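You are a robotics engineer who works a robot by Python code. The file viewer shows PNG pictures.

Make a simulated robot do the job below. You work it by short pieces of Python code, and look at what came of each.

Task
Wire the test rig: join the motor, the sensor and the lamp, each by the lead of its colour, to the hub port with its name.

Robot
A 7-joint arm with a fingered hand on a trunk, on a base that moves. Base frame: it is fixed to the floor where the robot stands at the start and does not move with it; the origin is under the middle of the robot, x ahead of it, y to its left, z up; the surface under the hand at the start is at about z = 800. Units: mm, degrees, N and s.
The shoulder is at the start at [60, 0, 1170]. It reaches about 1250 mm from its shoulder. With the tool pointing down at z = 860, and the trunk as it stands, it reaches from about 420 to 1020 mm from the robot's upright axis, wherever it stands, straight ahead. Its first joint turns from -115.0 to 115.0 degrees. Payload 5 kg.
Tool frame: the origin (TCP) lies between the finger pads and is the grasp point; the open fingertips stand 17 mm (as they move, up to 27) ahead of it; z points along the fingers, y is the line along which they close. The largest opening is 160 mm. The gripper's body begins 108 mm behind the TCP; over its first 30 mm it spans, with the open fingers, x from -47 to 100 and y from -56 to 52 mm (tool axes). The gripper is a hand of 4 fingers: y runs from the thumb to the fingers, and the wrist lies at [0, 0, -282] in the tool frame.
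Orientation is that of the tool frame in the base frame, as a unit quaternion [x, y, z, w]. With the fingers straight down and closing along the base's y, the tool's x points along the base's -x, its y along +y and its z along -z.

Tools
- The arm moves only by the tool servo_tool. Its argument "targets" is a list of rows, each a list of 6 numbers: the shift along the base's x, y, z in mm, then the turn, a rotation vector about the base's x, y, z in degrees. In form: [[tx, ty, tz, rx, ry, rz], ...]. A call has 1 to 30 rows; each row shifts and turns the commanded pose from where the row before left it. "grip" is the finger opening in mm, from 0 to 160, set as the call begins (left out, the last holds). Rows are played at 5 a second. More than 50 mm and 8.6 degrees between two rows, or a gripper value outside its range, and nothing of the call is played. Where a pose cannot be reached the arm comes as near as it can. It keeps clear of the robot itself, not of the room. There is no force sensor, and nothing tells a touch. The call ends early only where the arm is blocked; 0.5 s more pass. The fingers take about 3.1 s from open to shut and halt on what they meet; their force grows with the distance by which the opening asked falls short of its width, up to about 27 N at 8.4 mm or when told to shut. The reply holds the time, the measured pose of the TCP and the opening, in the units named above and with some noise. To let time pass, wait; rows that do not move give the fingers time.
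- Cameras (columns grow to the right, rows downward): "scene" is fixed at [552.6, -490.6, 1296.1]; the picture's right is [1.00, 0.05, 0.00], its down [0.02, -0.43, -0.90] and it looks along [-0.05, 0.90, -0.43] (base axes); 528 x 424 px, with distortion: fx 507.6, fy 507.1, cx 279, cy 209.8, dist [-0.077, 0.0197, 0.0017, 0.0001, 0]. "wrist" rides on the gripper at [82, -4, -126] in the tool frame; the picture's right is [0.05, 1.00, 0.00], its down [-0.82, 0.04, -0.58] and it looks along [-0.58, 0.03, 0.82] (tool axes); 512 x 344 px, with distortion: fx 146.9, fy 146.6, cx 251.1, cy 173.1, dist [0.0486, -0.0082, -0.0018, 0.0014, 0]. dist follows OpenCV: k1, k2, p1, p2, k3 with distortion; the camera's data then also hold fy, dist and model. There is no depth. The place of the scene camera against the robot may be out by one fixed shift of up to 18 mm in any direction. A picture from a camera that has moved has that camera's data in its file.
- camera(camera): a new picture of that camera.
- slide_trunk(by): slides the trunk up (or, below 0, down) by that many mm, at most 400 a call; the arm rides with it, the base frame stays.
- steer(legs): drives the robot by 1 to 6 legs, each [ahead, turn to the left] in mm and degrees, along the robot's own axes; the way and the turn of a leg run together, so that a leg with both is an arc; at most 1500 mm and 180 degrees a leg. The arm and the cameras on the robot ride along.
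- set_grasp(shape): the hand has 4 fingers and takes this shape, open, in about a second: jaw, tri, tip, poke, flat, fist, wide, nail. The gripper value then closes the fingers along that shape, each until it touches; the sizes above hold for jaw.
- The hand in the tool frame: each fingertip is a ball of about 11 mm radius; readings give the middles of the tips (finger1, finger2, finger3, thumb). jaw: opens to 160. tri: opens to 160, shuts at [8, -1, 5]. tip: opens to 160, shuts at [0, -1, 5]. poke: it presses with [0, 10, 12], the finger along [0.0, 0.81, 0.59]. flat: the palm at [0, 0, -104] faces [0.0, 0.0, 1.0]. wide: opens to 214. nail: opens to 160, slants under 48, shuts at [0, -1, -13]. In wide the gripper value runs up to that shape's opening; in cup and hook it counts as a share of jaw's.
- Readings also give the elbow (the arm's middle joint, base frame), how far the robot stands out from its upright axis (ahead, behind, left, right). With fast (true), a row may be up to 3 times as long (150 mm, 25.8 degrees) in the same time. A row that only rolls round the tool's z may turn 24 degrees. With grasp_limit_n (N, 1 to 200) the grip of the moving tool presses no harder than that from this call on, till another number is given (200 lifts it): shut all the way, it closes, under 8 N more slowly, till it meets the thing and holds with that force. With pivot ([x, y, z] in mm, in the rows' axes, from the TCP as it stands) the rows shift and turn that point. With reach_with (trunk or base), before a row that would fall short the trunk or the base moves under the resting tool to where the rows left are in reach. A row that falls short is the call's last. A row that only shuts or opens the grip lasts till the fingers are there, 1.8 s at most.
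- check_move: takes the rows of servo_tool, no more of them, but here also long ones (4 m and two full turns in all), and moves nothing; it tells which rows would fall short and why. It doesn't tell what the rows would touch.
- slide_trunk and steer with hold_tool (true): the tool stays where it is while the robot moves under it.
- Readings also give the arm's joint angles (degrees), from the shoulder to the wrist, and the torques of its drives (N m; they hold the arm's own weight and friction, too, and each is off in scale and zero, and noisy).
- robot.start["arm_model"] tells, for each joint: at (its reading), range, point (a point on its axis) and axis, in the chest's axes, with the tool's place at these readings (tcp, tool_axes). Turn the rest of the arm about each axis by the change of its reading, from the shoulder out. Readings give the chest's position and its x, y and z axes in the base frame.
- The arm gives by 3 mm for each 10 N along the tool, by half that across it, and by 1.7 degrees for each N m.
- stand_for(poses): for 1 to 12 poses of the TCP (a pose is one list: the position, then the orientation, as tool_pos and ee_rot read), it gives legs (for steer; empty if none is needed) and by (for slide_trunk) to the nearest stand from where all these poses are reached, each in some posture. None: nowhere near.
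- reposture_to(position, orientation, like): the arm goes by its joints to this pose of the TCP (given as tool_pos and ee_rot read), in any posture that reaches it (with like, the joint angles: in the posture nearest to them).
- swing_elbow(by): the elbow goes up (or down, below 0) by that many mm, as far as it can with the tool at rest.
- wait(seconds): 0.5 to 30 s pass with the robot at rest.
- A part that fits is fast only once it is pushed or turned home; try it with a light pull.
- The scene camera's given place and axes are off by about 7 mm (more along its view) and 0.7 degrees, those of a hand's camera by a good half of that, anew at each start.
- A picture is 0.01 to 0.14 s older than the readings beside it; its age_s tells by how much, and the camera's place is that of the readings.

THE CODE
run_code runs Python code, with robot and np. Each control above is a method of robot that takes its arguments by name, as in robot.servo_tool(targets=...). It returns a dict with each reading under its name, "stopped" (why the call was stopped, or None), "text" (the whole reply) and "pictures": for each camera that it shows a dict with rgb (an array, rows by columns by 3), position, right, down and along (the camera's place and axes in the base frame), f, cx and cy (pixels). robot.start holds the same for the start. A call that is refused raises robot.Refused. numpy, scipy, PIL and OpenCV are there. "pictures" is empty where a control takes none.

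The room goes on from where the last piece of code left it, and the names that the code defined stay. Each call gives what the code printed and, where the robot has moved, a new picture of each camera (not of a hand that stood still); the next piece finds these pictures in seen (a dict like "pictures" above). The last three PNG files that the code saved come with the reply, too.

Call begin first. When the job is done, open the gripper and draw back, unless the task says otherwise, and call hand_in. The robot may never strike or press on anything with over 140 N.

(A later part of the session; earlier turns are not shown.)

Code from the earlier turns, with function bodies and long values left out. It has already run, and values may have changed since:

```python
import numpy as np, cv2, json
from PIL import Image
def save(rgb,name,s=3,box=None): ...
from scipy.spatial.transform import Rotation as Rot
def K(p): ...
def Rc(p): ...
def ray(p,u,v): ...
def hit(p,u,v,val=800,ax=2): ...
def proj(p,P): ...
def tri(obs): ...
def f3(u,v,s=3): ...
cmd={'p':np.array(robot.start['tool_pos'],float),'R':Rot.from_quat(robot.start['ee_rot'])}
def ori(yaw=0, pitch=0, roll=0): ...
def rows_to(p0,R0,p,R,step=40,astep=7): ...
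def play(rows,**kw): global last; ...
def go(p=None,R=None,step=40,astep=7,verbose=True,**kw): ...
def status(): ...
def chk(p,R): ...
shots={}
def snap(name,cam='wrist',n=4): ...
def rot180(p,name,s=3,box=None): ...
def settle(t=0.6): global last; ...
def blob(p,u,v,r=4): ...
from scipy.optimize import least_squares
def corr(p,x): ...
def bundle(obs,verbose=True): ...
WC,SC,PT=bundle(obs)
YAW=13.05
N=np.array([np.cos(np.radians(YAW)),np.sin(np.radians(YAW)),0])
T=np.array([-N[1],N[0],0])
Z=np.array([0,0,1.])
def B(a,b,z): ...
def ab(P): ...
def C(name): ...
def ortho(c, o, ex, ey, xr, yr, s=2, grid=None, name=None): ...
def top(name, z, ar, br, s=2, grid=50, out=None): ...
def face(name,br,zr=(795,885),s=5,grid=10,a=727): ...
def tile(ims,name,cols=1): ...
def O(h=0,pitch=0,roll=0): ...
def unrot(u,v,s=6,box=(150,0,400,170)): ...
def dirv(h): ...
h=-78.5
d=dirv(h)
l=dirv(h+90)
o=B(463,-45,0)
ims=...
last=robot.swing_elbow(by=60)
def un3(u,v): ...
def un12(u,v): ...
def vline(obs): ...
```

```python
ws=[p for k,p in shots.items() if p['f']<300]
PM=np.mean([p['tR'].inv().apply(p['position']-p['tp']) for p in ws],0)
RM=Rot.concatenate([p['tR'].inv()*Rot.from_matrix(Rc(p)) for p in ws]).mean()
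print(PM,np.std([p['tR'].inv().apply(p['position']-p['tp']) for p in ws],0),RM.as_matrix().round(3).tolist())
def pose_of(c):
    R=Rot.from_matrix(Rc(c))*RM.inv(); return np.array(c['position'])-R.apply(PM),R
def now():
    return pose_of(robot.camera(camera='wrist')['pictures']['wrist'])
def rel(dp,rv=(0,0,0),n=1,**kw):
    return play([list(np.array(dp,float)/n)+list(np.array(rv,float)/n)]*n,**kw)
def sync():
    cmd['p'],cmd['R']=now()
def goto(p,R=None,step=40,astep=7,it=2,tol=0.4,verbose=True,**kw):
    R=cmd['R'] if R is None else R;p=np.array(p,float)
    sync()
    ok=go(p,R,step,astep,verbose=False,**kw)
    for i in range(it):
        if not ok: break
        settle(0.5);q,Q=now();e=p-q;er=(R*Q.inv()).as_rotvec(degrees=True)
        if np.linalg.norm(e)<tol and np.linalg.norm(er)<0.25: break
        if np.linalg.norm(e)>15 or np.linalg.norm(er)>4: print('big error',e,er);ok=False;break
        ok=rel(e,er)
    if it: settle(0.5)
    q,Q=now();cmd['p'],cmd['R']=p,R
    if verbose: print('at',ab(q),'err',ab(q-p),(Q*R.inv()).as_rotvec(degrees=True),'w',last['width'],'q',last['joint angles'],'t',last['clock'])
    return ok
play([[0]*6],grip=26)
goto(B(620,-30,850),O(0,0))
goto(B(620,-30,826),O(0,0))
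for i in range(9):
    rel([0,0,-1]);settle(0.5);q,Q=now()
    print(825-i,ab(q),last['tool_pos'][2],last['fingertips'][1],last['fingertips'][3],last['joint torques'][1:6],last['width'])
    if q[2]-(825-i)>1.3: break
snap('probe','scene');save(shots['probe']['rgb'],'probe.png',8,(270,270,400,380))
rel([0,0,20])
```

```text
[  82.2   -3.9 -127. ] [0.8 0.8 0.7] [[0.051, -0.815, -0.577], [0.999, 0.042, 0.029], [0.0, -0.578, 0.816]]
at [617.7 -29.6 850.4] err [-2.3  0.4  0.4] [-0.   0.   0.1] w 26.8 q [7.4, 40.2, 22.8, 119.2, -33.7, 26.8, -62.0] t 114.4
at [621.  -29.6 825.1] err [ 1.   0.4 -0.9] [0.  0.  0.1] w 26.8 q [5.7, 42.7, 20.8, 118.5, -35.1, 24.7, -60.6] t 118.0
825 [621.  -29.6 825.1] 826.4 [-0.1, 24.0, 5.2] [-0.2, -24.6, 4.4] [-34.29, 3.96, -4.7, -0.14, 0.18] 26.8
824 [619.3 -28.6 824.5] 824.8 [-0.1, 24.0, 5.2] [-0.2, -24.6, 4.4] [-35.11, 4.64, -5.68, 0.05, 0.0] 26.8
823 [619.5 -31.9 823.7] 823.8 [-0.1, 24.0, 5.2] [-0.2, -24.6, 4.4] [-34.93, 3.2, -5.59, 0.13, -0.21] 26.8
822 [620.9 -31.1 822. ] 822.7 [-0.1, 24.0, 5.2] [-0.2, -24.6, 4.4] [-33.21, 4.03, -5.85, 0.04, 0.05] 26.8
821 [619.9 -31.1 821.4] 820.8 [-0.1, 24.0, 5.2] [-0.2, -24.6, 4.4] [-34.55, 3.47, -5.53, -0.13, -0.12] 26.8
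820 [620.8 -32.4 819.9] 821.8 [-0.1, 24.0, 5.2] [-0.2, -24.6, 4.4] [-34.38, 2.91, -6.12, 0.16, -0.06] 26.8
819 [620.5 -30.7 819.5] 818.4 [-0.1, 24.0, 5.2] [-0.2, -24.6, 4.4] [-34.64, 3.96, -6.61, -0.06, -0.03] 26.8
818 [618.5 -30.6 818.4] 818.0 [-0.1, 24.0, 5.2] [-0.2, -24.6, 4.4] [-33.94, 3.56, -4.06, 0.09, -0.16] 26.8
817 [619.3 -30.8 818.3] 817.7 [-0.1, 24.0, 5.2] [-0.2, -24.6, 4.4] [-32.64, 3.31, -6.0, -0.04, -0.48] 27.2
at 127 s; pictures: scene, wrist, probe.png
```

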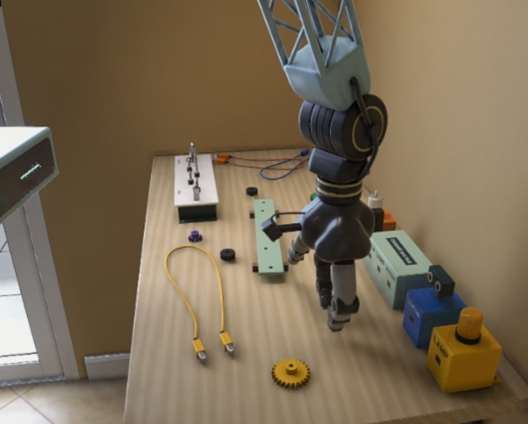

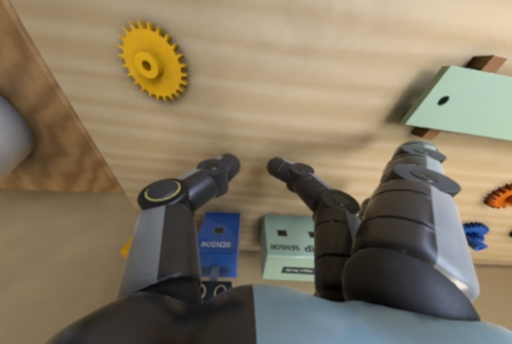

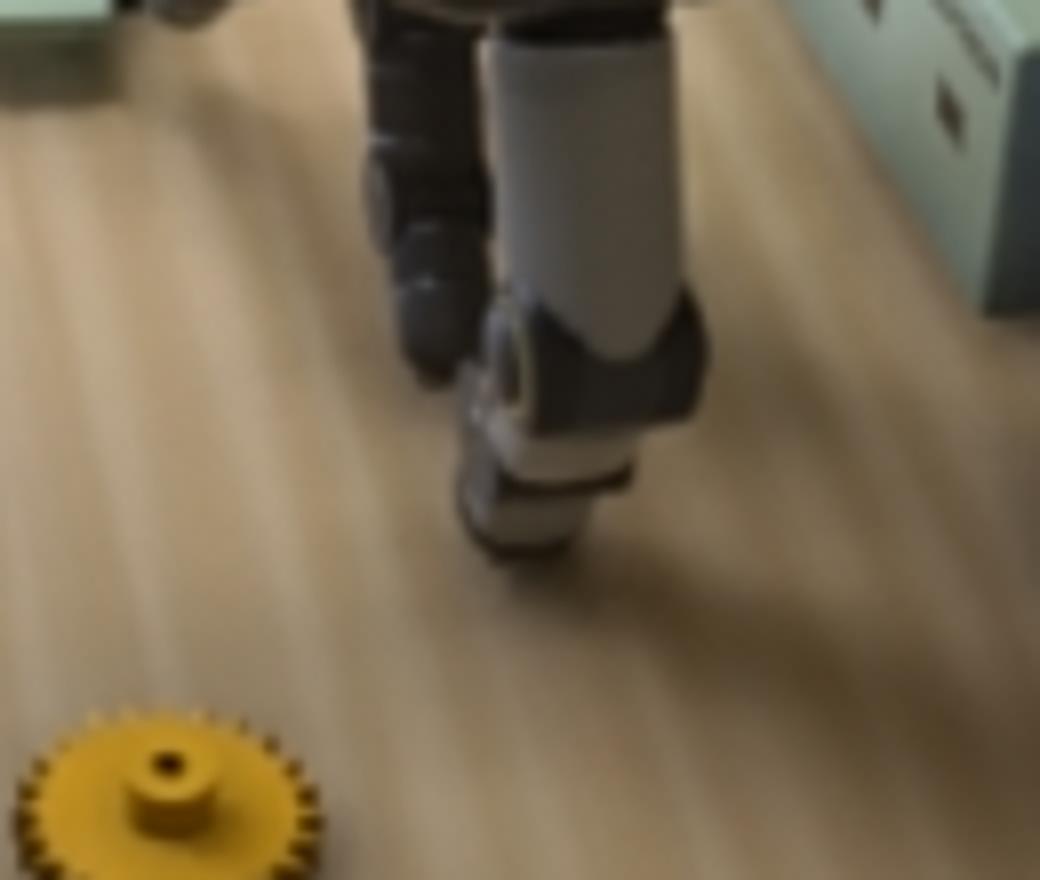

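```python
def locate(p,keys,prior=(1.0,0.12),sig=0.1,verbose=False):
    c=C(p);O_=[];P=[]
    for k in keys:
        uv=proj(c,PT[k])[0]
        depth=(PT[k]-c['position'])@c['along']
        rr=np.abs(proj(c,[PT[k]+(6.5*T+4.5*Z if k[0] in 'p' or k in('hm','hl','hs') else 2.5*T+2.5*N),PT[k]+(6.5*T-4.5*Z if k[0] in 'p' or k in('hm','hl','hs') else 2.5*T-2.5*N)])-uv)
        r=int(np.ceil(np.linalg.norm(rr,axis=1).max()+1))
        b=blob(p,*uv,r)
        if verbose: print(k,uv,np.round(b,2).tolist(),r)
        if np.hypot(*(b-uv))<4: O_.append(b);P.append(PT[k])
    O_=np.array(O_)
    f=lambda x: np.concatenate([((proj(corr(c,x),P)-O_)/sig).ravel(),x[:3]/prior[0],x[3:]/prior[1]])
    s=least_squares(f,np.zeros(6),loss='soft_l1')
    return corr(c,s.x),s.x,s.fun[:-6]*sig
L=[]
for i in range(10):
    rel([0,0,1 if i<6 else 0]);settle(0.5);p=snap('tmp',n=2)
    c,x,r=locate(p,['h1','yg','ps','hs'],prior=(2,0.3),verbose=(i==0))
    L.append(np.concatenate([ab(C(p)['position']),ab(c['position']),ab(last['tool_pos'])]))
    print(L[-1],np.round(x[3:],2).tolist(),np.abs(r).max().round(2),last['joint angles'])
```

```text
h1 [442.8 101.9] [440.99, 100.8] 8
yg [147.2  67.2] [146.49, 65.98] 8
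ps [219.1 230.6] [218.43, 229.81] 7
hs [282.2 233.2] [281.37, 232.48] 8
[537.2 -37.7 959.7 538.2 -36.5 960.8 619.3 -30.5 835.9] [0.14, -0.07, -0.07] 0.03 [6.4, 41.6, 21.4, 118.9, -34.7, 25.5, -61.1]
[537.9 -36.9 962.1 538.9 -36.4 962.5 618.  -30.2 836.9] [0.11, -0.06, -0.0] 0.03 [6.5, 41.5, 21.6, 118.9, -34.5, 25.8, -61.3]
[538.4 -36.6 964.  538.9 -36.2 964.4 619.6 -30.8 838.8] [0.01, -0.14, -0.0] 0.02 [6.6, 41.3, 21.7, 118.9, -34.4, 26.0, -61.4]
[538.8 -38.2 964.1 539.1 -36.3 965.2 619.2 -30.5 841.7] [0.07, -0.03, -0.02] 0.05 [6.6, 41.2, 21.8, 118.9, -34.4, 26.0, -61.4]
[540.3 -36.9 965.5 539.2 -36.3 966.1 619.6 -30.  841.9] [0.1, 0.01, -0.07] 0.1 [6.7, 41.1, 21.9, 118.9, -34.3, 26.1, -61.5]
[539.3 -37.4 966.  539.3 -36.2 966.9 619.3 -30.  843.3] [0.1, 0.03, -0.12] 0.11 [6.7, 41.1, 22.0, 118.9, -34.2, 26.2, -61.5]
[539.2 -37.4 966.  539.3 -36.2 966.9 619.3 -30.  843.3] [0.09, 0.03, -0.12] 0.09 [6.7, 41.1, 22.0, 118.9, -34.2, 26.2, -61.5]
[539.2 -37.4 966.  539.2 -36.2 966.9 619.3 -30.  843.3] [0.09, 0.03, -0.11] 0.11 [6.7, 41.1, 22.0, 118.9, -34.2, 26.2, -61.5]
[539.2 -37.4 966.  539.2 -36.2 966.9 619.3 -30.  843.3] [0.08, 0.02, -0.11] 0.09 [6.7, 41.1, 22.0, 118.9, -34.2, 26.2, -61.5]
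[539.2 -37.4 966.  539.3 -36.2 967.  619.3 -30.  843.3] [0.1, 0.03, -0.11] 0.09 [6.7, 41.1, 22.0, 118.9, -34.2, 26.2, -61.5]
at 137 s; pictures: scene, wrist
```

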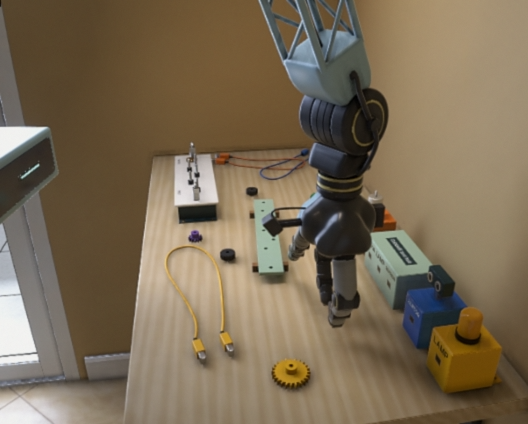

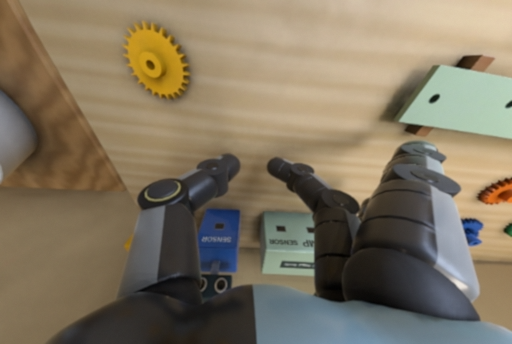

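```python
from PIL import ImageDraw
def goto(p,R=None,step=40,astep=7,it=1,tol=1.5,verbose=True,**kw):
    R=cmd['R'] if R is None else R;p=np.array(p,float)
    ok=go(p,R,step,astep,verbose=False,**kw)
    for i in range(it):
        if not ok: break
        settle(0.5);q,Q=meas();e=p-q;er=(R*Q.inv()).as_rotvec(degrees=True)
        if np.linalg.norm(e)<tol and np.linalg.norm(er)<0.5: break
        if np.linalg.norm(e)>15 or np.linalg.norm(er)>4: print('big error',e,er);ok=False;sync();break
        ok=rel(e,er);settle(0.5);cmd['p'],cmd['R']=p,R
    q,Q=meas()
    if verbose: print('at',ab(q),'err',ab(q-p),(Q*R.inv()).as_rotvec(degrees=True),'w',last['width'],'q',last['joint angles'],'t',last['clock'])
    return ok
def meas():
    q,Q=now();return (q+np.array(last['tool_pos']))/2,Rot.concatenate([Q,Rot.from_quat(last['ee_rot'])]).mean()
def sync(): cmd['p'],cmd['R']=meas()
def plugframe(a,b,z,h,pitch=0,roll=0):
    # x toward the nose, y = wide way when roll=0 (flat), origin in the middle of the body
    return B(a,b,z),Rot.from_euler('z',YAW+h,degrees=True)*Rot.from_euler('y',-pitch,degrees=True)*Rot.from_euler('x',roll,degrees=True)
PL,PW,PH,NL,NW,NH=25,15.5,12,13,12,8
def boxpts(x0,x1,w,h): return np.array([[x,y,z] for x in(x0,x1) for y in(-w/2,w/2) for z in(-h/2,h/2)])
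EDG=[(0,1),(0,2),(1,3),(2,3),(4,5),(4,6),(5,7),(6,7),(0,4),(1,5),(2,6),(3,7)]
def view(c,centre,half=40,s=10,plugs=(),pts=(),ports=(),flip=None):
    u,v=proj(c,centre)[0];x0=int(u-half);y0=int(v-half)
    im=Image.fromarray(c['rgb']).crop((x0,y0,x0+2*half,y0+2*half)).resize((2*half*s,2*half*s),Image.BICUBIC)
    g=np.array(im).astype(float);hi=np.percentile(g,99.5)
    if hi<200: im=Image.fromarray(np.clip(g*230/hi,0,255).astype(np.uint8))
    d=ImageDraw.Draw(im);F=lambda P:(proj(c,P)-[x0,y0]+.5)*s
    for p,R in plugs:
        for bx,col in((boxpts(-PL/2,PL/2,PW,PH),(0,255,255)),(boxpts(PL/2,PL/2+NL,NW,NH),(255,0,255))):
            q=F(p+R.apply(bx))
            for i,j in EDG: d.line([tuple(q[i]),tuple(q[j])],fill=col)
    for k in ports:
        q=F([PT[k]+y*6.5*T+z*4.5*Z for y,z in((1,1),(1,-1),(-1,-1),(-1,1),(1,1))]);d.line([tuple(x) for x in q],fill=(0,255,0))
    for P in pts:
        q=F(P)[0];d.ellipse([q[0]-3,q[1]-3,q[0]+3,q[1]+3],outline=(255,0,0))
    return im.rotate(180) if (c['f']<300 if flip is None else flip) else im
sync()
goto(B(600,-30,900),O(0,0),it=0)
play([[0]*6],grip=60);settle(1);print(last['fingertips'])
hY2=-78.5;Y2=B(463,-46,809)
f2=np.array([0,41,6.]);R=O(hY2,0)
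tgt=Y2+dirv(hY2+90)*3;tgt[2]=816+11+15
goto(tgt-R.apply(f2)+[0,0,40],R,it=0)
goto(tgt-R.apply(f2),R)
p=snap('tmp');sc=snap('tmps','scene')
pf=plugframe(463,-46,809.5,hY2,0,90)
tile([view(C(p),Y2,plugs=[pf],pts=[tgt]),view(C(sc),Y2,plugs=[pf],pts=[tgt])],'v.png',2)
```

```text
at [601.6 -29.9 900.6] err [1.6 0.1 0.6] [-0.2 -0.1  0. ] w 27.0 q [10.6, 34.3, 26.5, 122.0, -30.6, 30.0, -64.3] t 137.6
[[29.5, 124.4, -13.9], [0.0, 40.7, 7.3], [-29.2, 125.4, -15.2], [0.4, -41.9, 3.9]]
at [427.  -53.7 887.6] err [ 1.2 -0.2 -0.4] [-0.   0.2  0.2] w 58.7 q [-2.7, 23.6, 4.4, 145.2, -8.6, 11.6, -9.5] t 142.7
at [424.9 -53.6 848.3] err [-0.9 -0.1  0.3] [0.1 0.1 0.1] w 58.9 q [-5.1, 29.6, 1.9, 145.2, -9.5, 5.5, -8.4] t 145.0
at 145 s; pictures: scene, wrist, v.png
```

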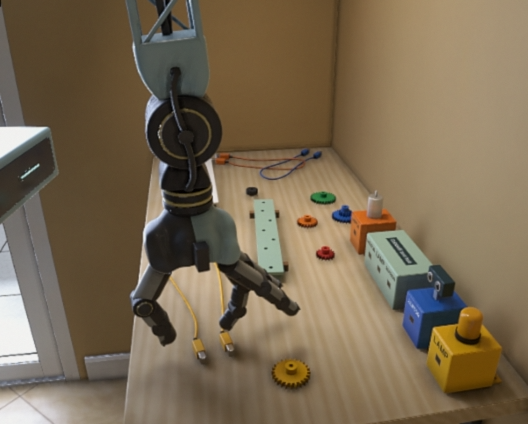

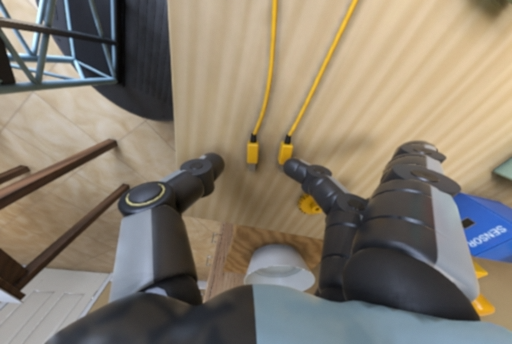

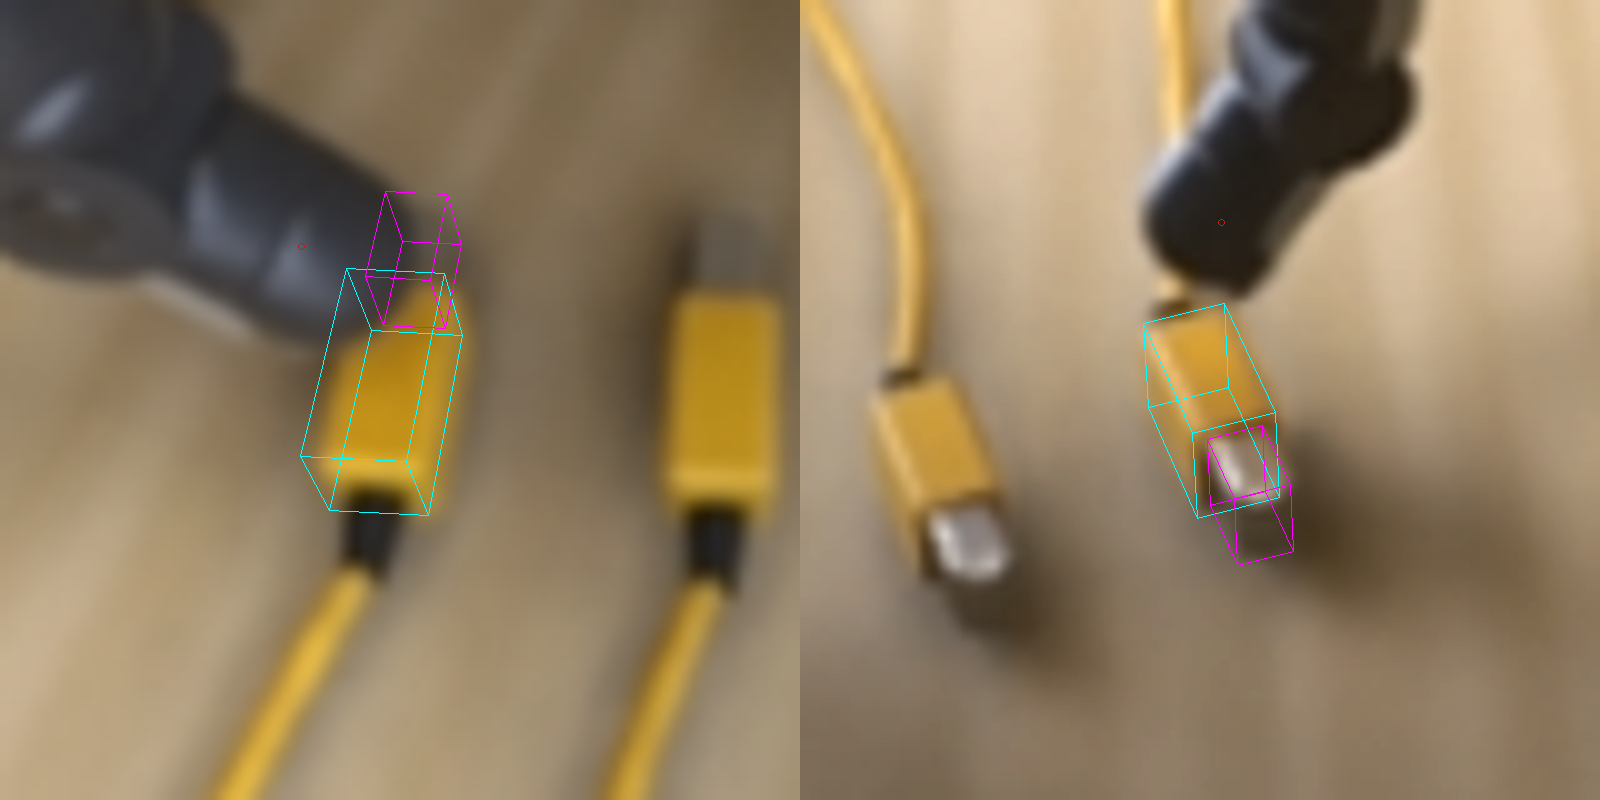

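```python
l=dirv(hY2+90)
rel([0,0,-16],n=4);settle(0.5);print(ab(meas()[0]),last['fingertips'][1],last['width'])
ims=[view(C(snap('tmps','scene',2)),Y2,half=30,s=8)]
for i in range(4):
    rel(l*5,n=2);print(ab(meas()[0]),last['fingertips'][1],last['width']);ims.append(view(C(snap('tmps','scene',2)),Y2,half=30,s=8))
rel([0,0,30],n=3);settle(0.5);ims.append(view(C(snap('tmps','scene',2)),Y2,half=30,s=8))
tile(ims,'v.png',3)
```

```text
[423.1 -51.9 832.9] [-0.1, 40.4, 6.6] 59.5
[429.3 -50.6 833.7] [-0.2, 37.7, 6.0] 57.4
[432.9 -49.3 831.8] [-0.4, 43.0, 6.8] 60.3
[438.2 -49.8 833.5] [0.1, 41.1, 6.6] 58.3
[444.5 -48.9 833.4] [0.1, 41.1, 6.6] 58.3
at 152 s; pictures: scene, wrist, v.png
```

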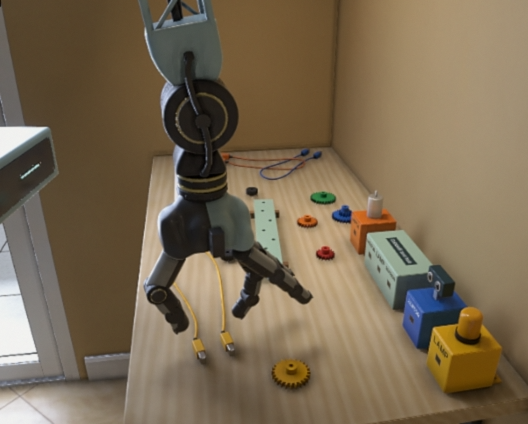

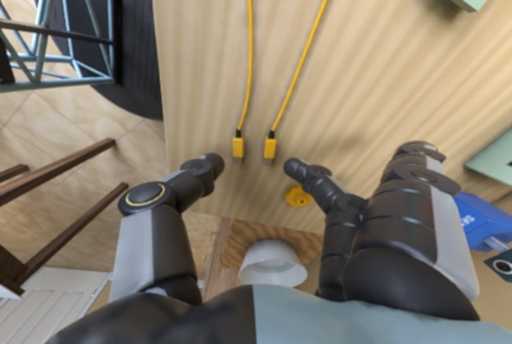

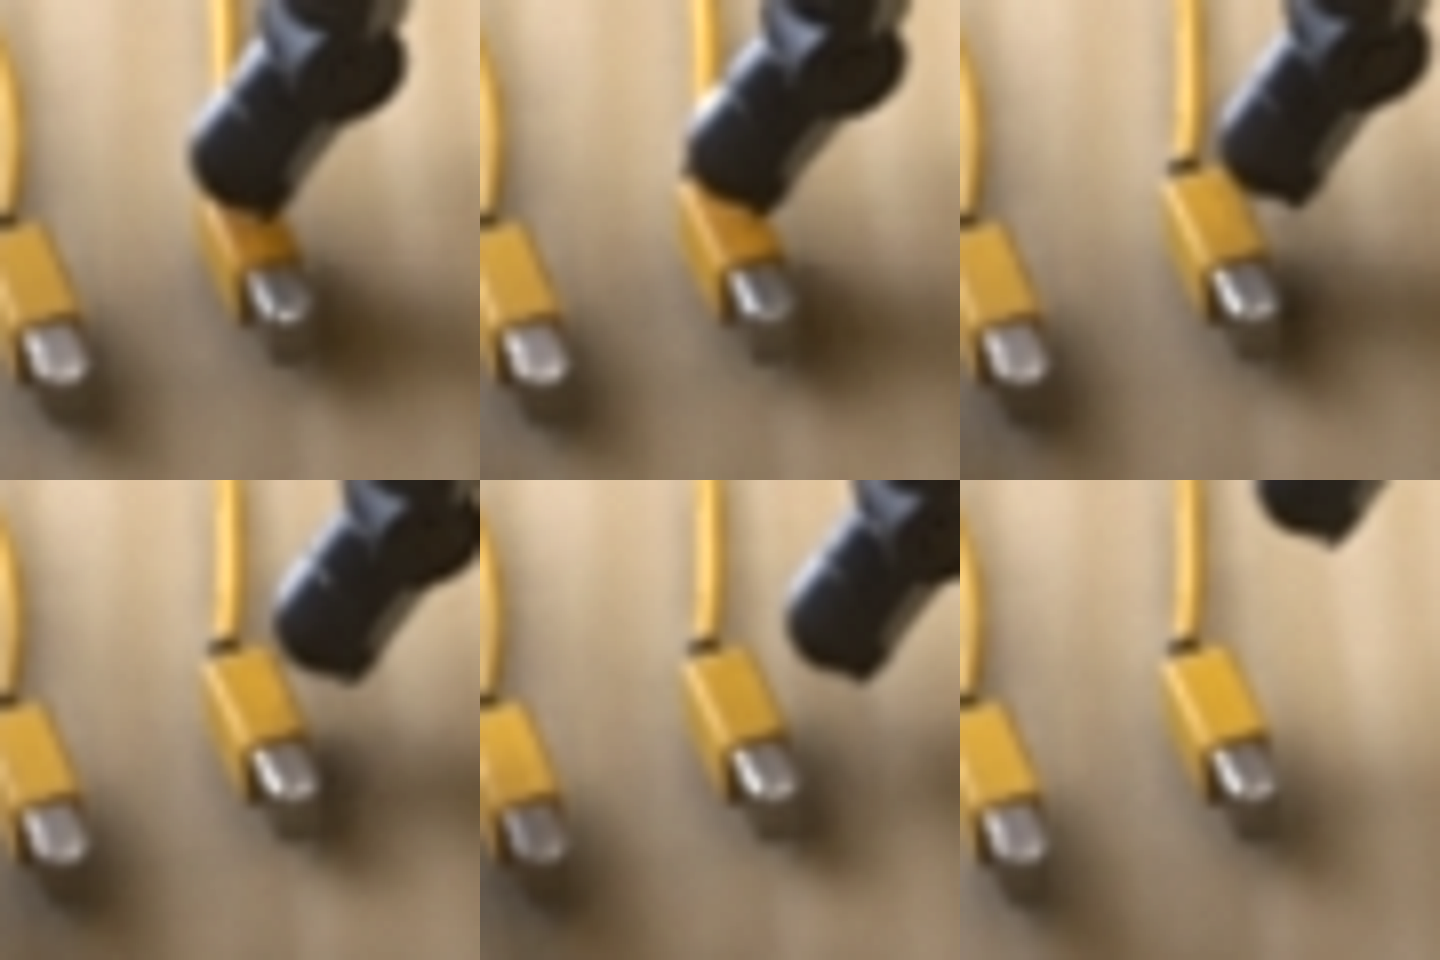

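```python
rel([0,0,30]);play([[0]*6],grip=40)
last=robot.slide_trunk(by=150,hold_tool=True);sync();print(last['stopped'],ab(cmd['p']),last['joint angles'])
hY1=-77;Y1=B(424,-54,809.5);l=dirv(hY1+90);R=O(hY1,0)
f2=np.array([0,30.3,6.])
tgt=Y1+l*19;tgt[2]=815
goto(tgt-R.apply(f2)+[0,0,25],R,tol=1)
p=snap('tmp');sc=snap('tmps','scene')
pf=plugframe(424,-54,809.5,hY1,0,90)
tile([view(C(p),Y1,plugs=[pf],pts=[tgt+25*Z]),view(C(sc),Y1,plugs=[pf],pts=[tgt+25*Z])],'v.png',2)
```

```text
None [443.  -47.4 891.7] [-9.7, 46.2, -1.7, 139.8, -11.4, -6.3, -4.7]
at [413.5 -56.2 847.1] err [0.5 0.4 1.1] [ 0.  -0.1 -0.2] w 39.1 q [-9.9, 53.3, -3.7, 140.6, -12.1, -14.3, -6.3] t 159.1
at 159 s; pictures: scene, wrist, v.png
```

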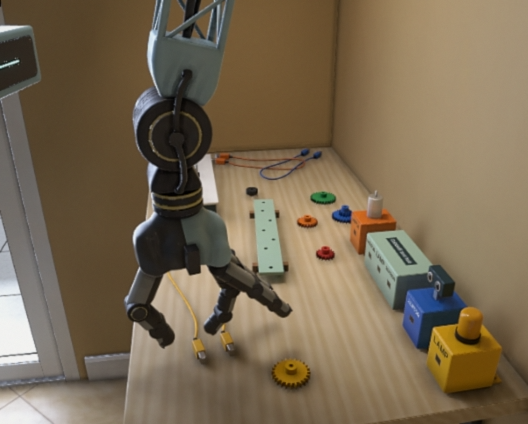

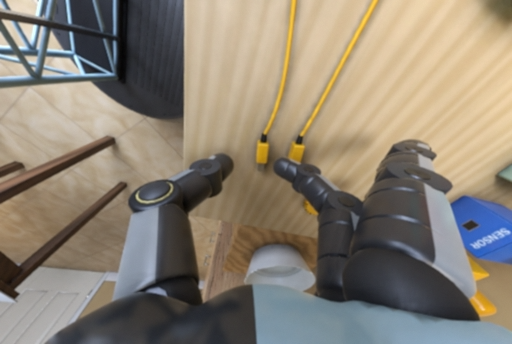

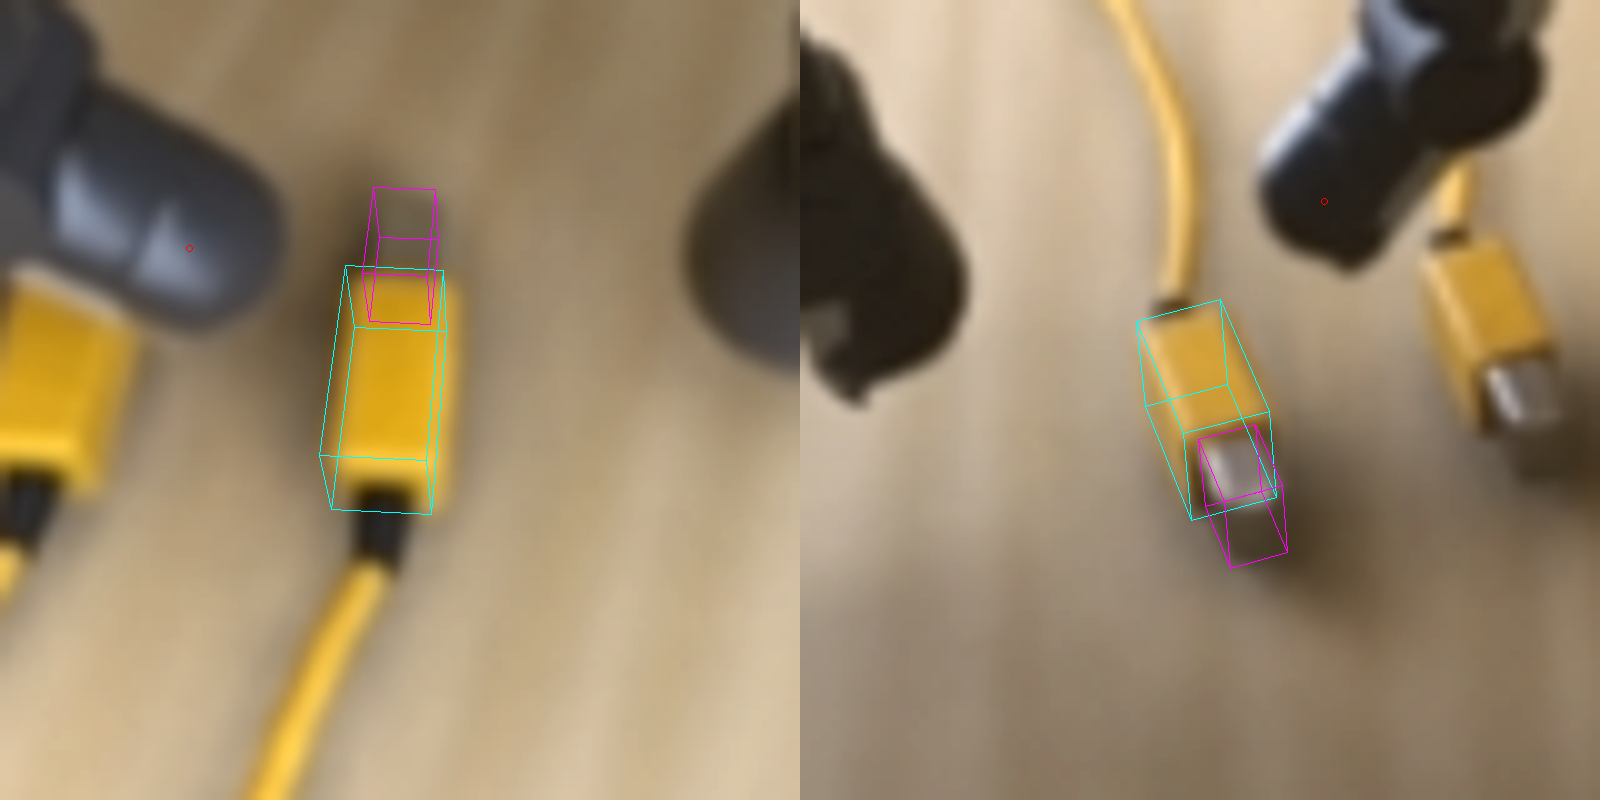

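```python
rel([0,0,-26]-l*1.0,n=5);settle(0.5);print(ab(meas()[0]),last['fingertips'][1],last['width'])
ims=[view(C(snap('tmps','scene',2)),Y1,half=30,s=8)]
for dp in [-l*3+Z*1,-l*5+Z*4,-l*5+Z*4,-l*8+Z*3]:
    rel(dp,n=2);print(ab(meas()[0]),last['fingertips'][1],last['width']);ims.append(view(C(snap('tmps','scene',2)),Y1,half=30,s=8))
rel([0,0,30],n=3);settle(0.5);ims.append(view(C(snap('tmps','scene',2)),Y1,half=30,s=8))
tile(ims,'v.png',3)
```

```text
[412.4 -57.  821.6] [-0.1, 29.4, 5.9] 39.1
[411.3 -58.4 822.6] [-0.1, 29.4, 5.9] 39.1
[405.3 -59.5 827.8] [-0.1, 29.4, 5.9] 39.1
[400.5 -60.4 832.3] [-0.1, 29.4, 5.9] 39.1
[393.7 -63.1 833.7] [-0.1, 29.4, 5.9] 39.1
at 166 s; pictures: scene, wrist, v.png
```

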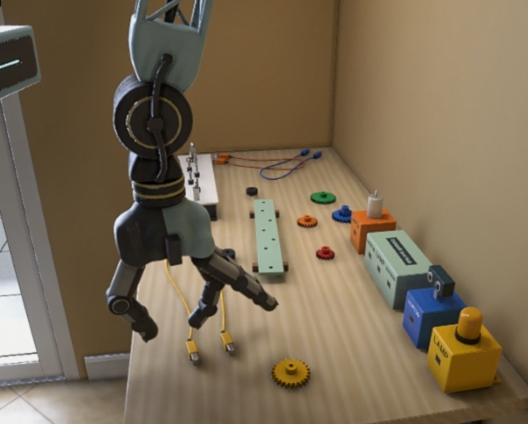

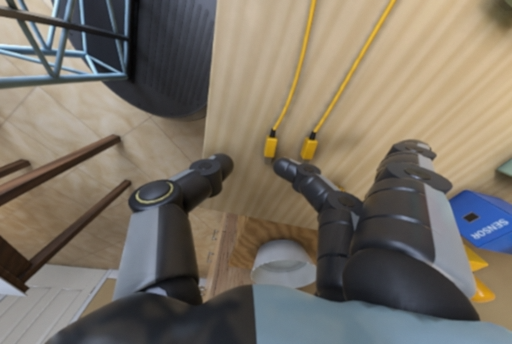

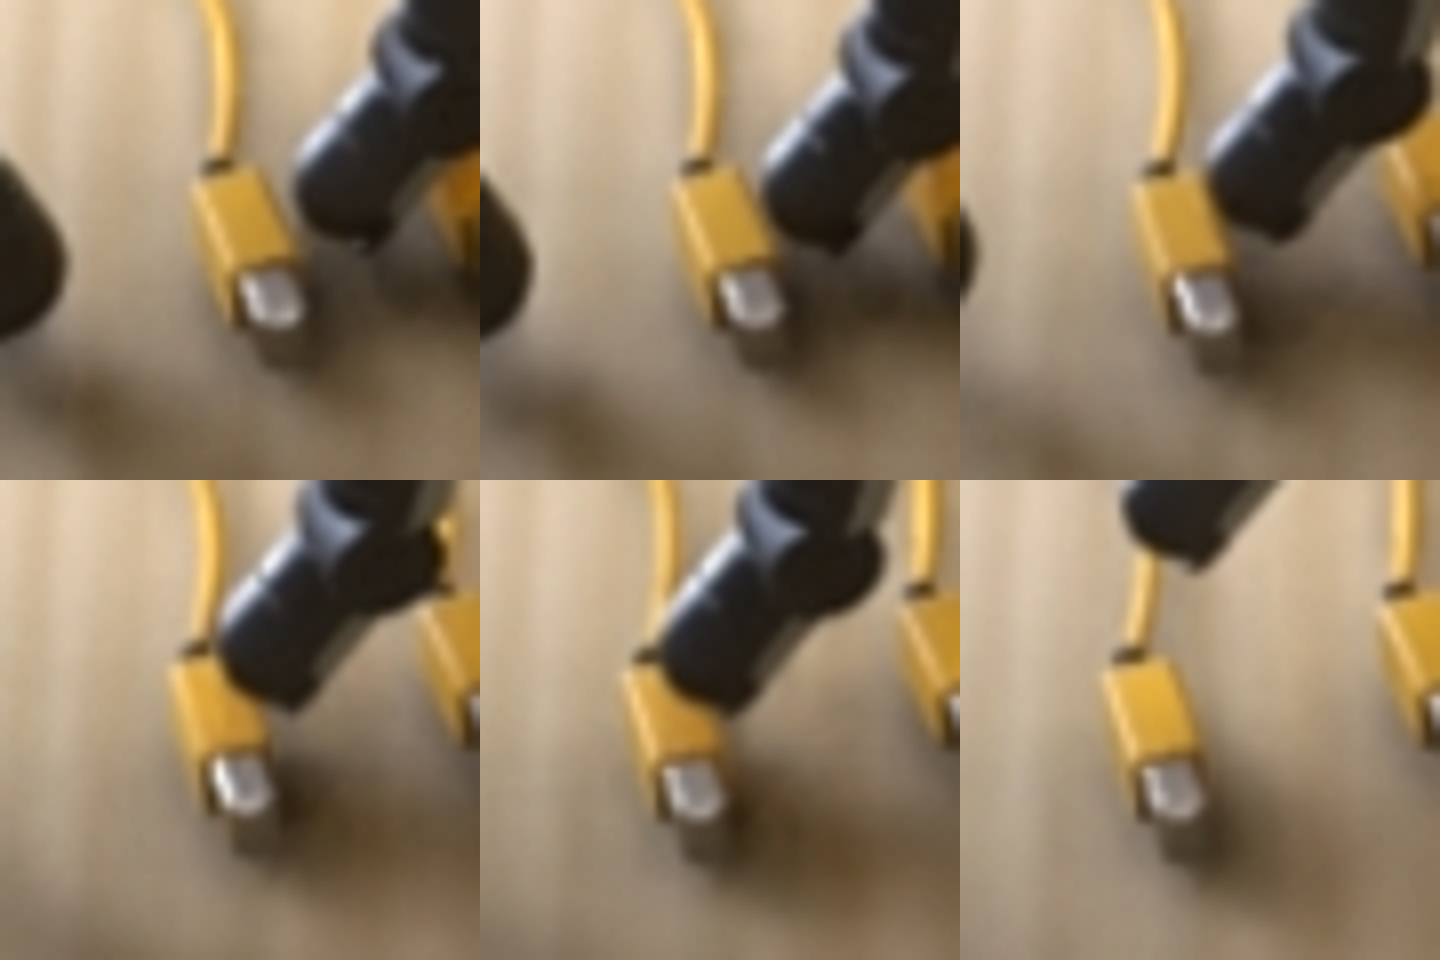

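```python
from scipy import ndimage as ni
def cmask(rgb,col):
    g=rgb.astype(float);r,gr,b=g[...,0],g[...,1],g[...,2]
    if col=='blue': return (b-r)/(b+r+12)
    return (r-b)/(r+b+12)
def render(c,p,R,x0,y0,w,h,dims=None,s=6,blur=0.7):
    pl,pw,ph=dims if dims is not None else (PL,PW,PH)
    def hull(bx,val,M):
        q=((proj(c,p+R.apply(bx))-[x0,y0]+.5)*s-.5)*16
        cv2.fillConvexPoly(M,cv2.convexHull(np.round(q).astype(np.int32)),val,cv2.LINE_AA,4)
    M=np.zeros((h*s,w*s),np.uint8);hull(boxpts(-pl/2,pl/2,pw,ph),255,M)
    o=R.inv().apply(c['position']-p)
    if o[0]>pl/2: hull(boxpts(pl/2,pl/2+NL-1,NW,NH),0,M)
    if o[0]<-pl/2:
        hull(np.array([[x,r*np.cos(t),r*np.sin(t)] for x,r in((-pl/2,3.6),(-pl/2-9,2.8)) for t in np.arange(0,6.28,.5)]),0,M)
    M=ni.gaussian_filter(M.astype(np.float32)/255,blur*s)
    return M.reshape(h,s,w,s).mean((1,3))
def fitplug(cs,col,x,free=(0,1,3),dims=None,fitdims=False,occ=None,verbose=True):
    # x = a,b,z,h,pitch,roll
    x=np.array(list(x)+list(dims if dims is not None else (PL,PW,PH)),float);free=list(free)+([6,7,8] if fitdims else [])
    for outer in range(3):
        W=[]
        for c in cs:
            p,R=plugframe(*x[:6]);q=proj(c,p+R.apply(boxpts(-PL/2,PL/2,PW,PH)));mg=7
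            x0,y0=np.maximum(np.floor(q.min(0)-mg).astype(int),0);x1,y1=np.minimum(np.ceil(q.max(0)+mg).astype(int),c['rgb'].shape[1::-1])
            rgb=c['rgb'][y0:y1,x0:x1];m=cmask(rgb,col);M=render(c,p,R,x0,y0,x1-x0,y1-y0,x[6:])
            fg=np.percentile(m[M>0.5],65);bg=np.median(m[M<0.05]);m=np.clip((m-bg)/(fg-bg),0,1)
            wt=ni.binary_dilation(M>0.5,iterations=4 if outer else 6).astype(float)
            if occ is not None and c['f']<300: wt*=~occ[y0:y1,x0:x1]
            W.append((c,x0,y0,x1-x0,y1-y0,m,wt))
        def res(d):
            y=x.copy();y[free]+=d;p,R=plugframe(*y[:6])
            return np.concatenate([((render(c,p,R,x0,y0,w,h,y[6:],blur=0.7 if outer else 1.5)-m)*wt).ravel() for c,x0,y0,w,h,m,wt in W]+[d*0.01])
        def jac(d):
            J=[]
            for i,k in enumerate(free):
                e=np.zeros(len(d));e[i]=0.4 if k<3 or k>5 else 1.5;J.append((res(d+e)-res(d-e))/(2*e[i]))
            return np.array(J).T
        s=least_squares(res,np.zeros(len(free)),jac=jac,max_nfev=10,loss='soft_l1',f_scale=0.3);x[free]+=s.x
    if verbose: print('fit',x,'cost %.2f'%s.cost)
    return x[:6] if not fitdims else x
for nm in ['w7','w6','w9','w10','s0','w1']:
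    print(nm,end=' ');fitplug([C(nm)],'yellow',(463,-46,810,-78.5,0,90))
for nm in ['w9','w10']:
    print(nm,end=' ');fitplug([C(nm)],'yellow',(463,-46,810,-78.5,0,90),fitdims=True)
xx=fitplug([C(n) for n in ['w7','w6','w9','w10','s0']],'yellow',(463,-46,810,-78.5,0,90),free=(0,1,2,3),fitdims=True)
p=snap('tmp');sc=snap('tmps','scene')
y1=fitplug([C(p)],'yellow',(412,-57,810,-84,0,90));y1=fitplug([C(sc)],'yellow',y1)
tile([view(C(p),Y1,plugs=[plugframe(*y1)]),view(C(sc),Y1,plugs=[plugframe(*y1)])],'v.png',2)
```

```text
w7 fit [463.3 -45.7 810.  -77.1   0.   90.   25.   15.5  12. ] cost 2.40
w6 fit [464.4 -44.1 810.  -69.5   0.   90.   25.   15.5  12. ] cost 4.28
w9 fit [463.7 -46.8 810.  -79.3   0.   90.   25.   15.5  12. ] cost 23.93
w10 fit [464.  -45.3 810.  -77.4   0.   90.   25.   15.5  12. ] cost 62.86
s0 fit [463.8 -46.4 810.  -81.2   0.   90.   25.   15.5  12. ] cost 4.58
w1 fit [464.2 -44.7 810.  -76.2   0.   90.   25.   15.5  12. ] cost 2.15
w9 fit [463.7 -46.8 810.  -78.7   0.   90.   24.7  13.1  11.3] cost 12.84
w10 fit [470.5 -47.7 810.  -80.3   0.   90.   27.9  12.7  -0.3] cost 5.58
fit [463.8 -44.9 808.2 -78.7   0.   90.   25.6  10.5  12. ] cost 70.56
fit [414.7 -55.7 810.  -78.1   0.   90.   25.   15.5  12. ] cost 4.43
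fit [416.1 -56.5 810.  -83.1   0.   90.   25.   15.5  12. ] cost 4.75
at 166 s; pictures: v.png
```

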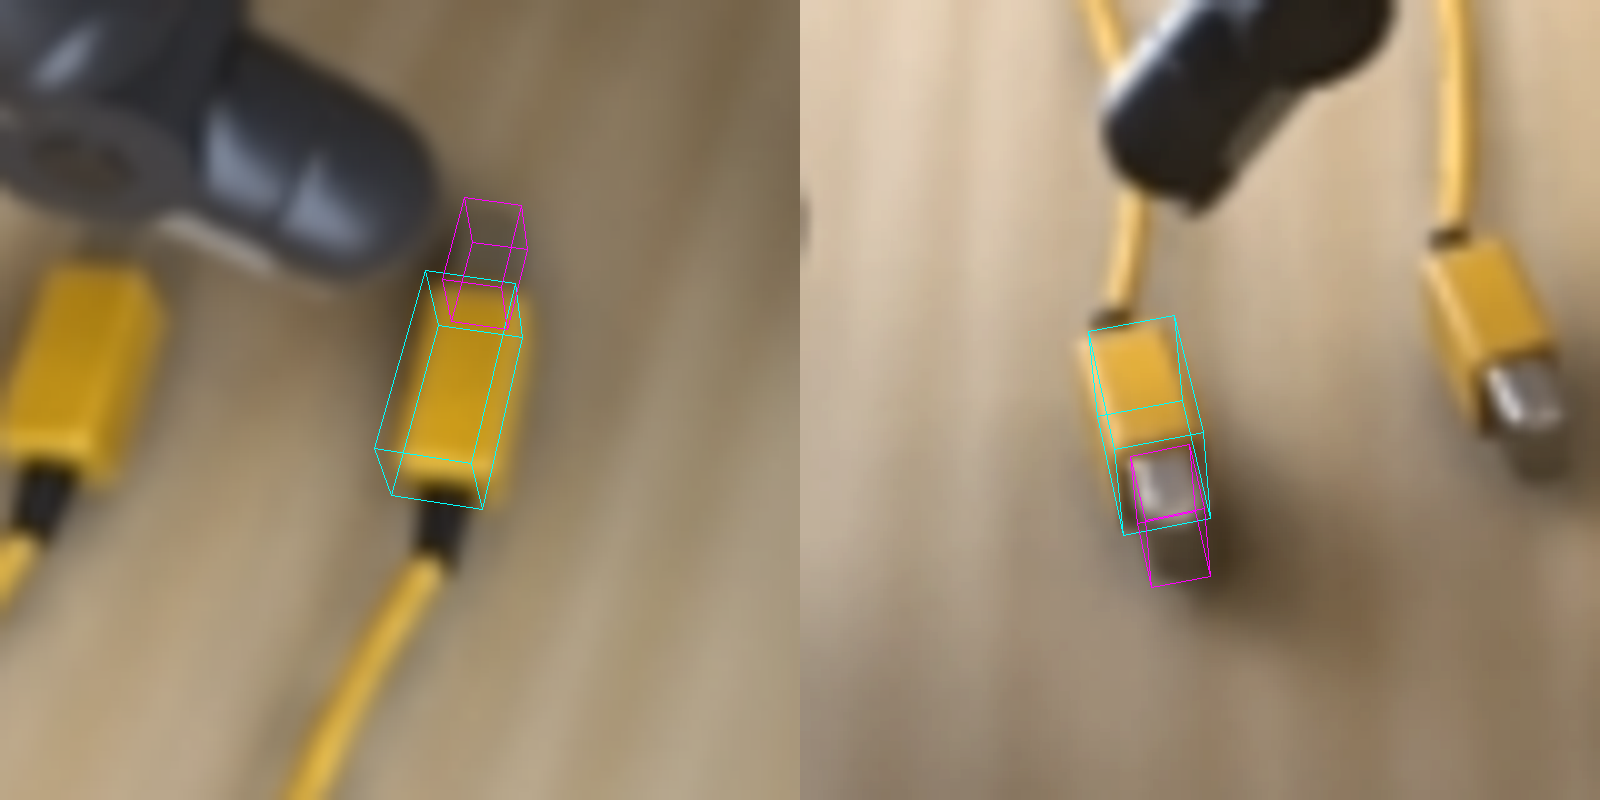

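```python
hY1=-84;Y1=B(415.3,-56,809.5);l=dirv(hY1+90);R=O(hY1,0)
tgt=Y1+l*21;tgt[2]=813.5
goto(tgt-R.apply(f2)+[0,0,20],R,tol=1)
rel([0,0,-20],n=4);settle(0.5);print(ab(meas()[0]),last['fingertips'][1],last['width'])
ims=[view(C(snap('tmps','scene',2)),Y1,half=25,s=8)]
for dp in [-l*7,-l*3+Z*3.5,-l*3+Z*3.5,-l*3+Z*3,-l*3+Z*2,-l*6]:
    rel(dp,n=2);print(ab(meas()[0]),last['fingertips'][1],last['width']);ims.append(view(C(snap('tmps','scene',2)),Y1,half=25,s=8))
rel([0,0,30],n=3);settle(0.5);ims.append(view(C(snap('tmps','scene',2)),Y1,half=25,s=8))
tile(ims,'v.png',4)
```

```text
at [404.8 -57.5 837.6] err [-1.2 -0.5 -1.9] [-0.1  0.1 -0. ] w 39.1 q [-9.1, 54.8, -3.1, 140.9, -8.8, -15.8, -3.2] t 168.5
[404.5 -57.3 818. ] [-0.1, 29.4, 5.9] 40.2
[398.6 -57.2 818.5] [-0.3, 31.4, 6.0] 41.4
[395.1 -57.9 822.1] [-0.4, 30.4, 6.5] 41.3
[390.3 -58.9 824.3] [0.3, 31.1, 7.4] 41.2
[388.8 -60.4 827.7] [0.3, 31.1, 7.4] 41.2
[386.3 -60.6 829.3] [0.3, 31.1, 7.4] 41.2
[380.8 -61.3 830.4] [0.3, 31.1, 7.4] 41.2
at 176 s; pictures: scene, wrist, v.png
```

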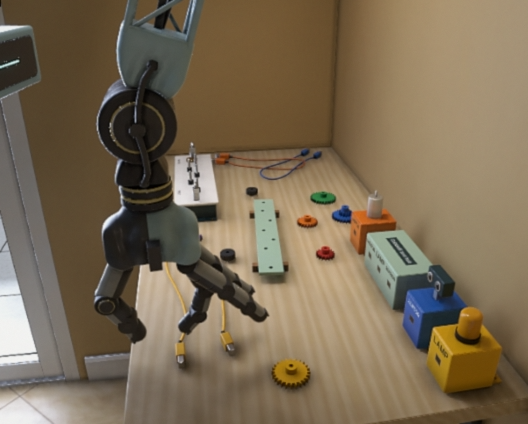

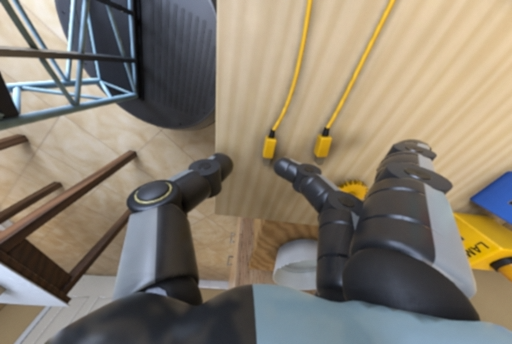

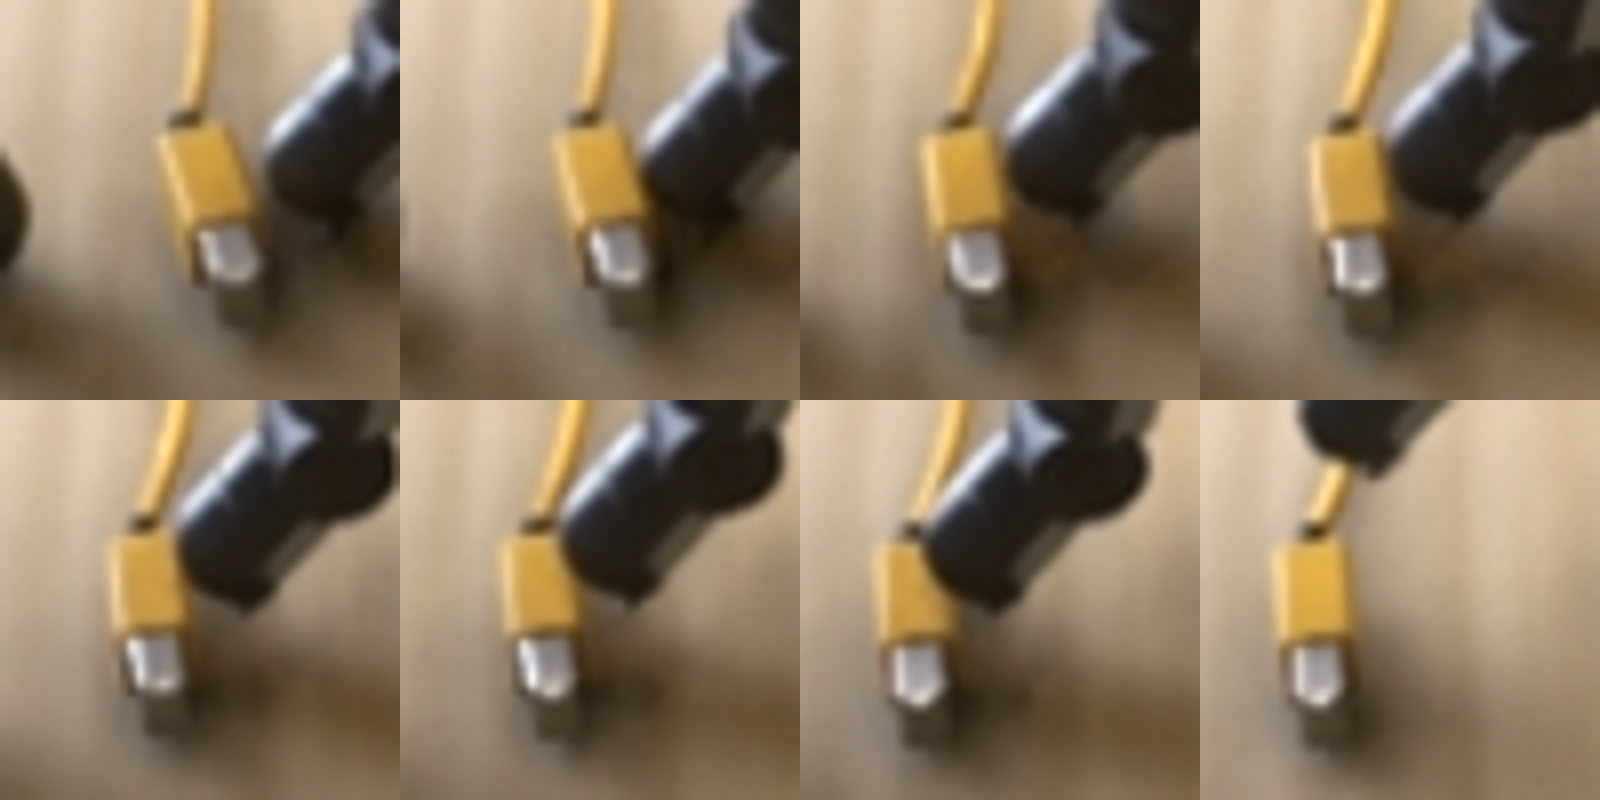

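```python
rel([0,0,40],n=2)
goto(B(470,20,920),O(-120,0),it=0)
play([[0]*6],grip=160);settle(1.5);print(last['fingertips'])
hY2=-78.5;Y2=B(463.5,-46,809.5);l=dirv(hY2+90);R=O(hY2-90,0);f2w=np.array([0,90.5,6.])
tgt=Y2+l*2.5;tgt[2]=816+11+12
goto(tgt-R.apply(f2w)+[0,0,30],R,it=0)
goto(tgt-R.apply(f2w),R,tol=1)
p=snap('tmp');sc=snap('tmps','scene')
pf=plugframe(463.5,-46,809.5,hY2,0,90)
tile([view(C(p),Y2,plugs=[pf],pts=[tgt]),view(C(sc),Y2,plugs=[pf],pts=[tgt])],'v.png',2)
```

```text
at [468.6  19.6 909.6] err [ -1.4  -0.4 -10.4] [-0.1  0.3 -0.2] w 41.2 q [-17.4, 43.8, 0.2, 136.9, 15.1, -0.4, 19.6] t 179.0
[[30.6, 121.6, -11.9], [0.1, 89.8, 6.5], [-29.2, 125.4, -15.2], [0.1, -92.9, 4.0]]
at [445.9  43.5 864.1] err [ -2.    0.4 -10.9] [0.  0.1 0.1] w 159.8 q [-13.3, 50.6, 8.2, 137.5, 39.2, -10.0, 45.0] t 184.6
at [447.3  42.  844.7] err [-0.6 -1.2 -0.3] [ 0.1  0.1 -0.2] w 159.8 q [-12.0, 53.5, 9.2, 136.2, 38.6, -11.8, 45.2] t 187.1
at 187 s; pictures: scene, wrist, v.png
```

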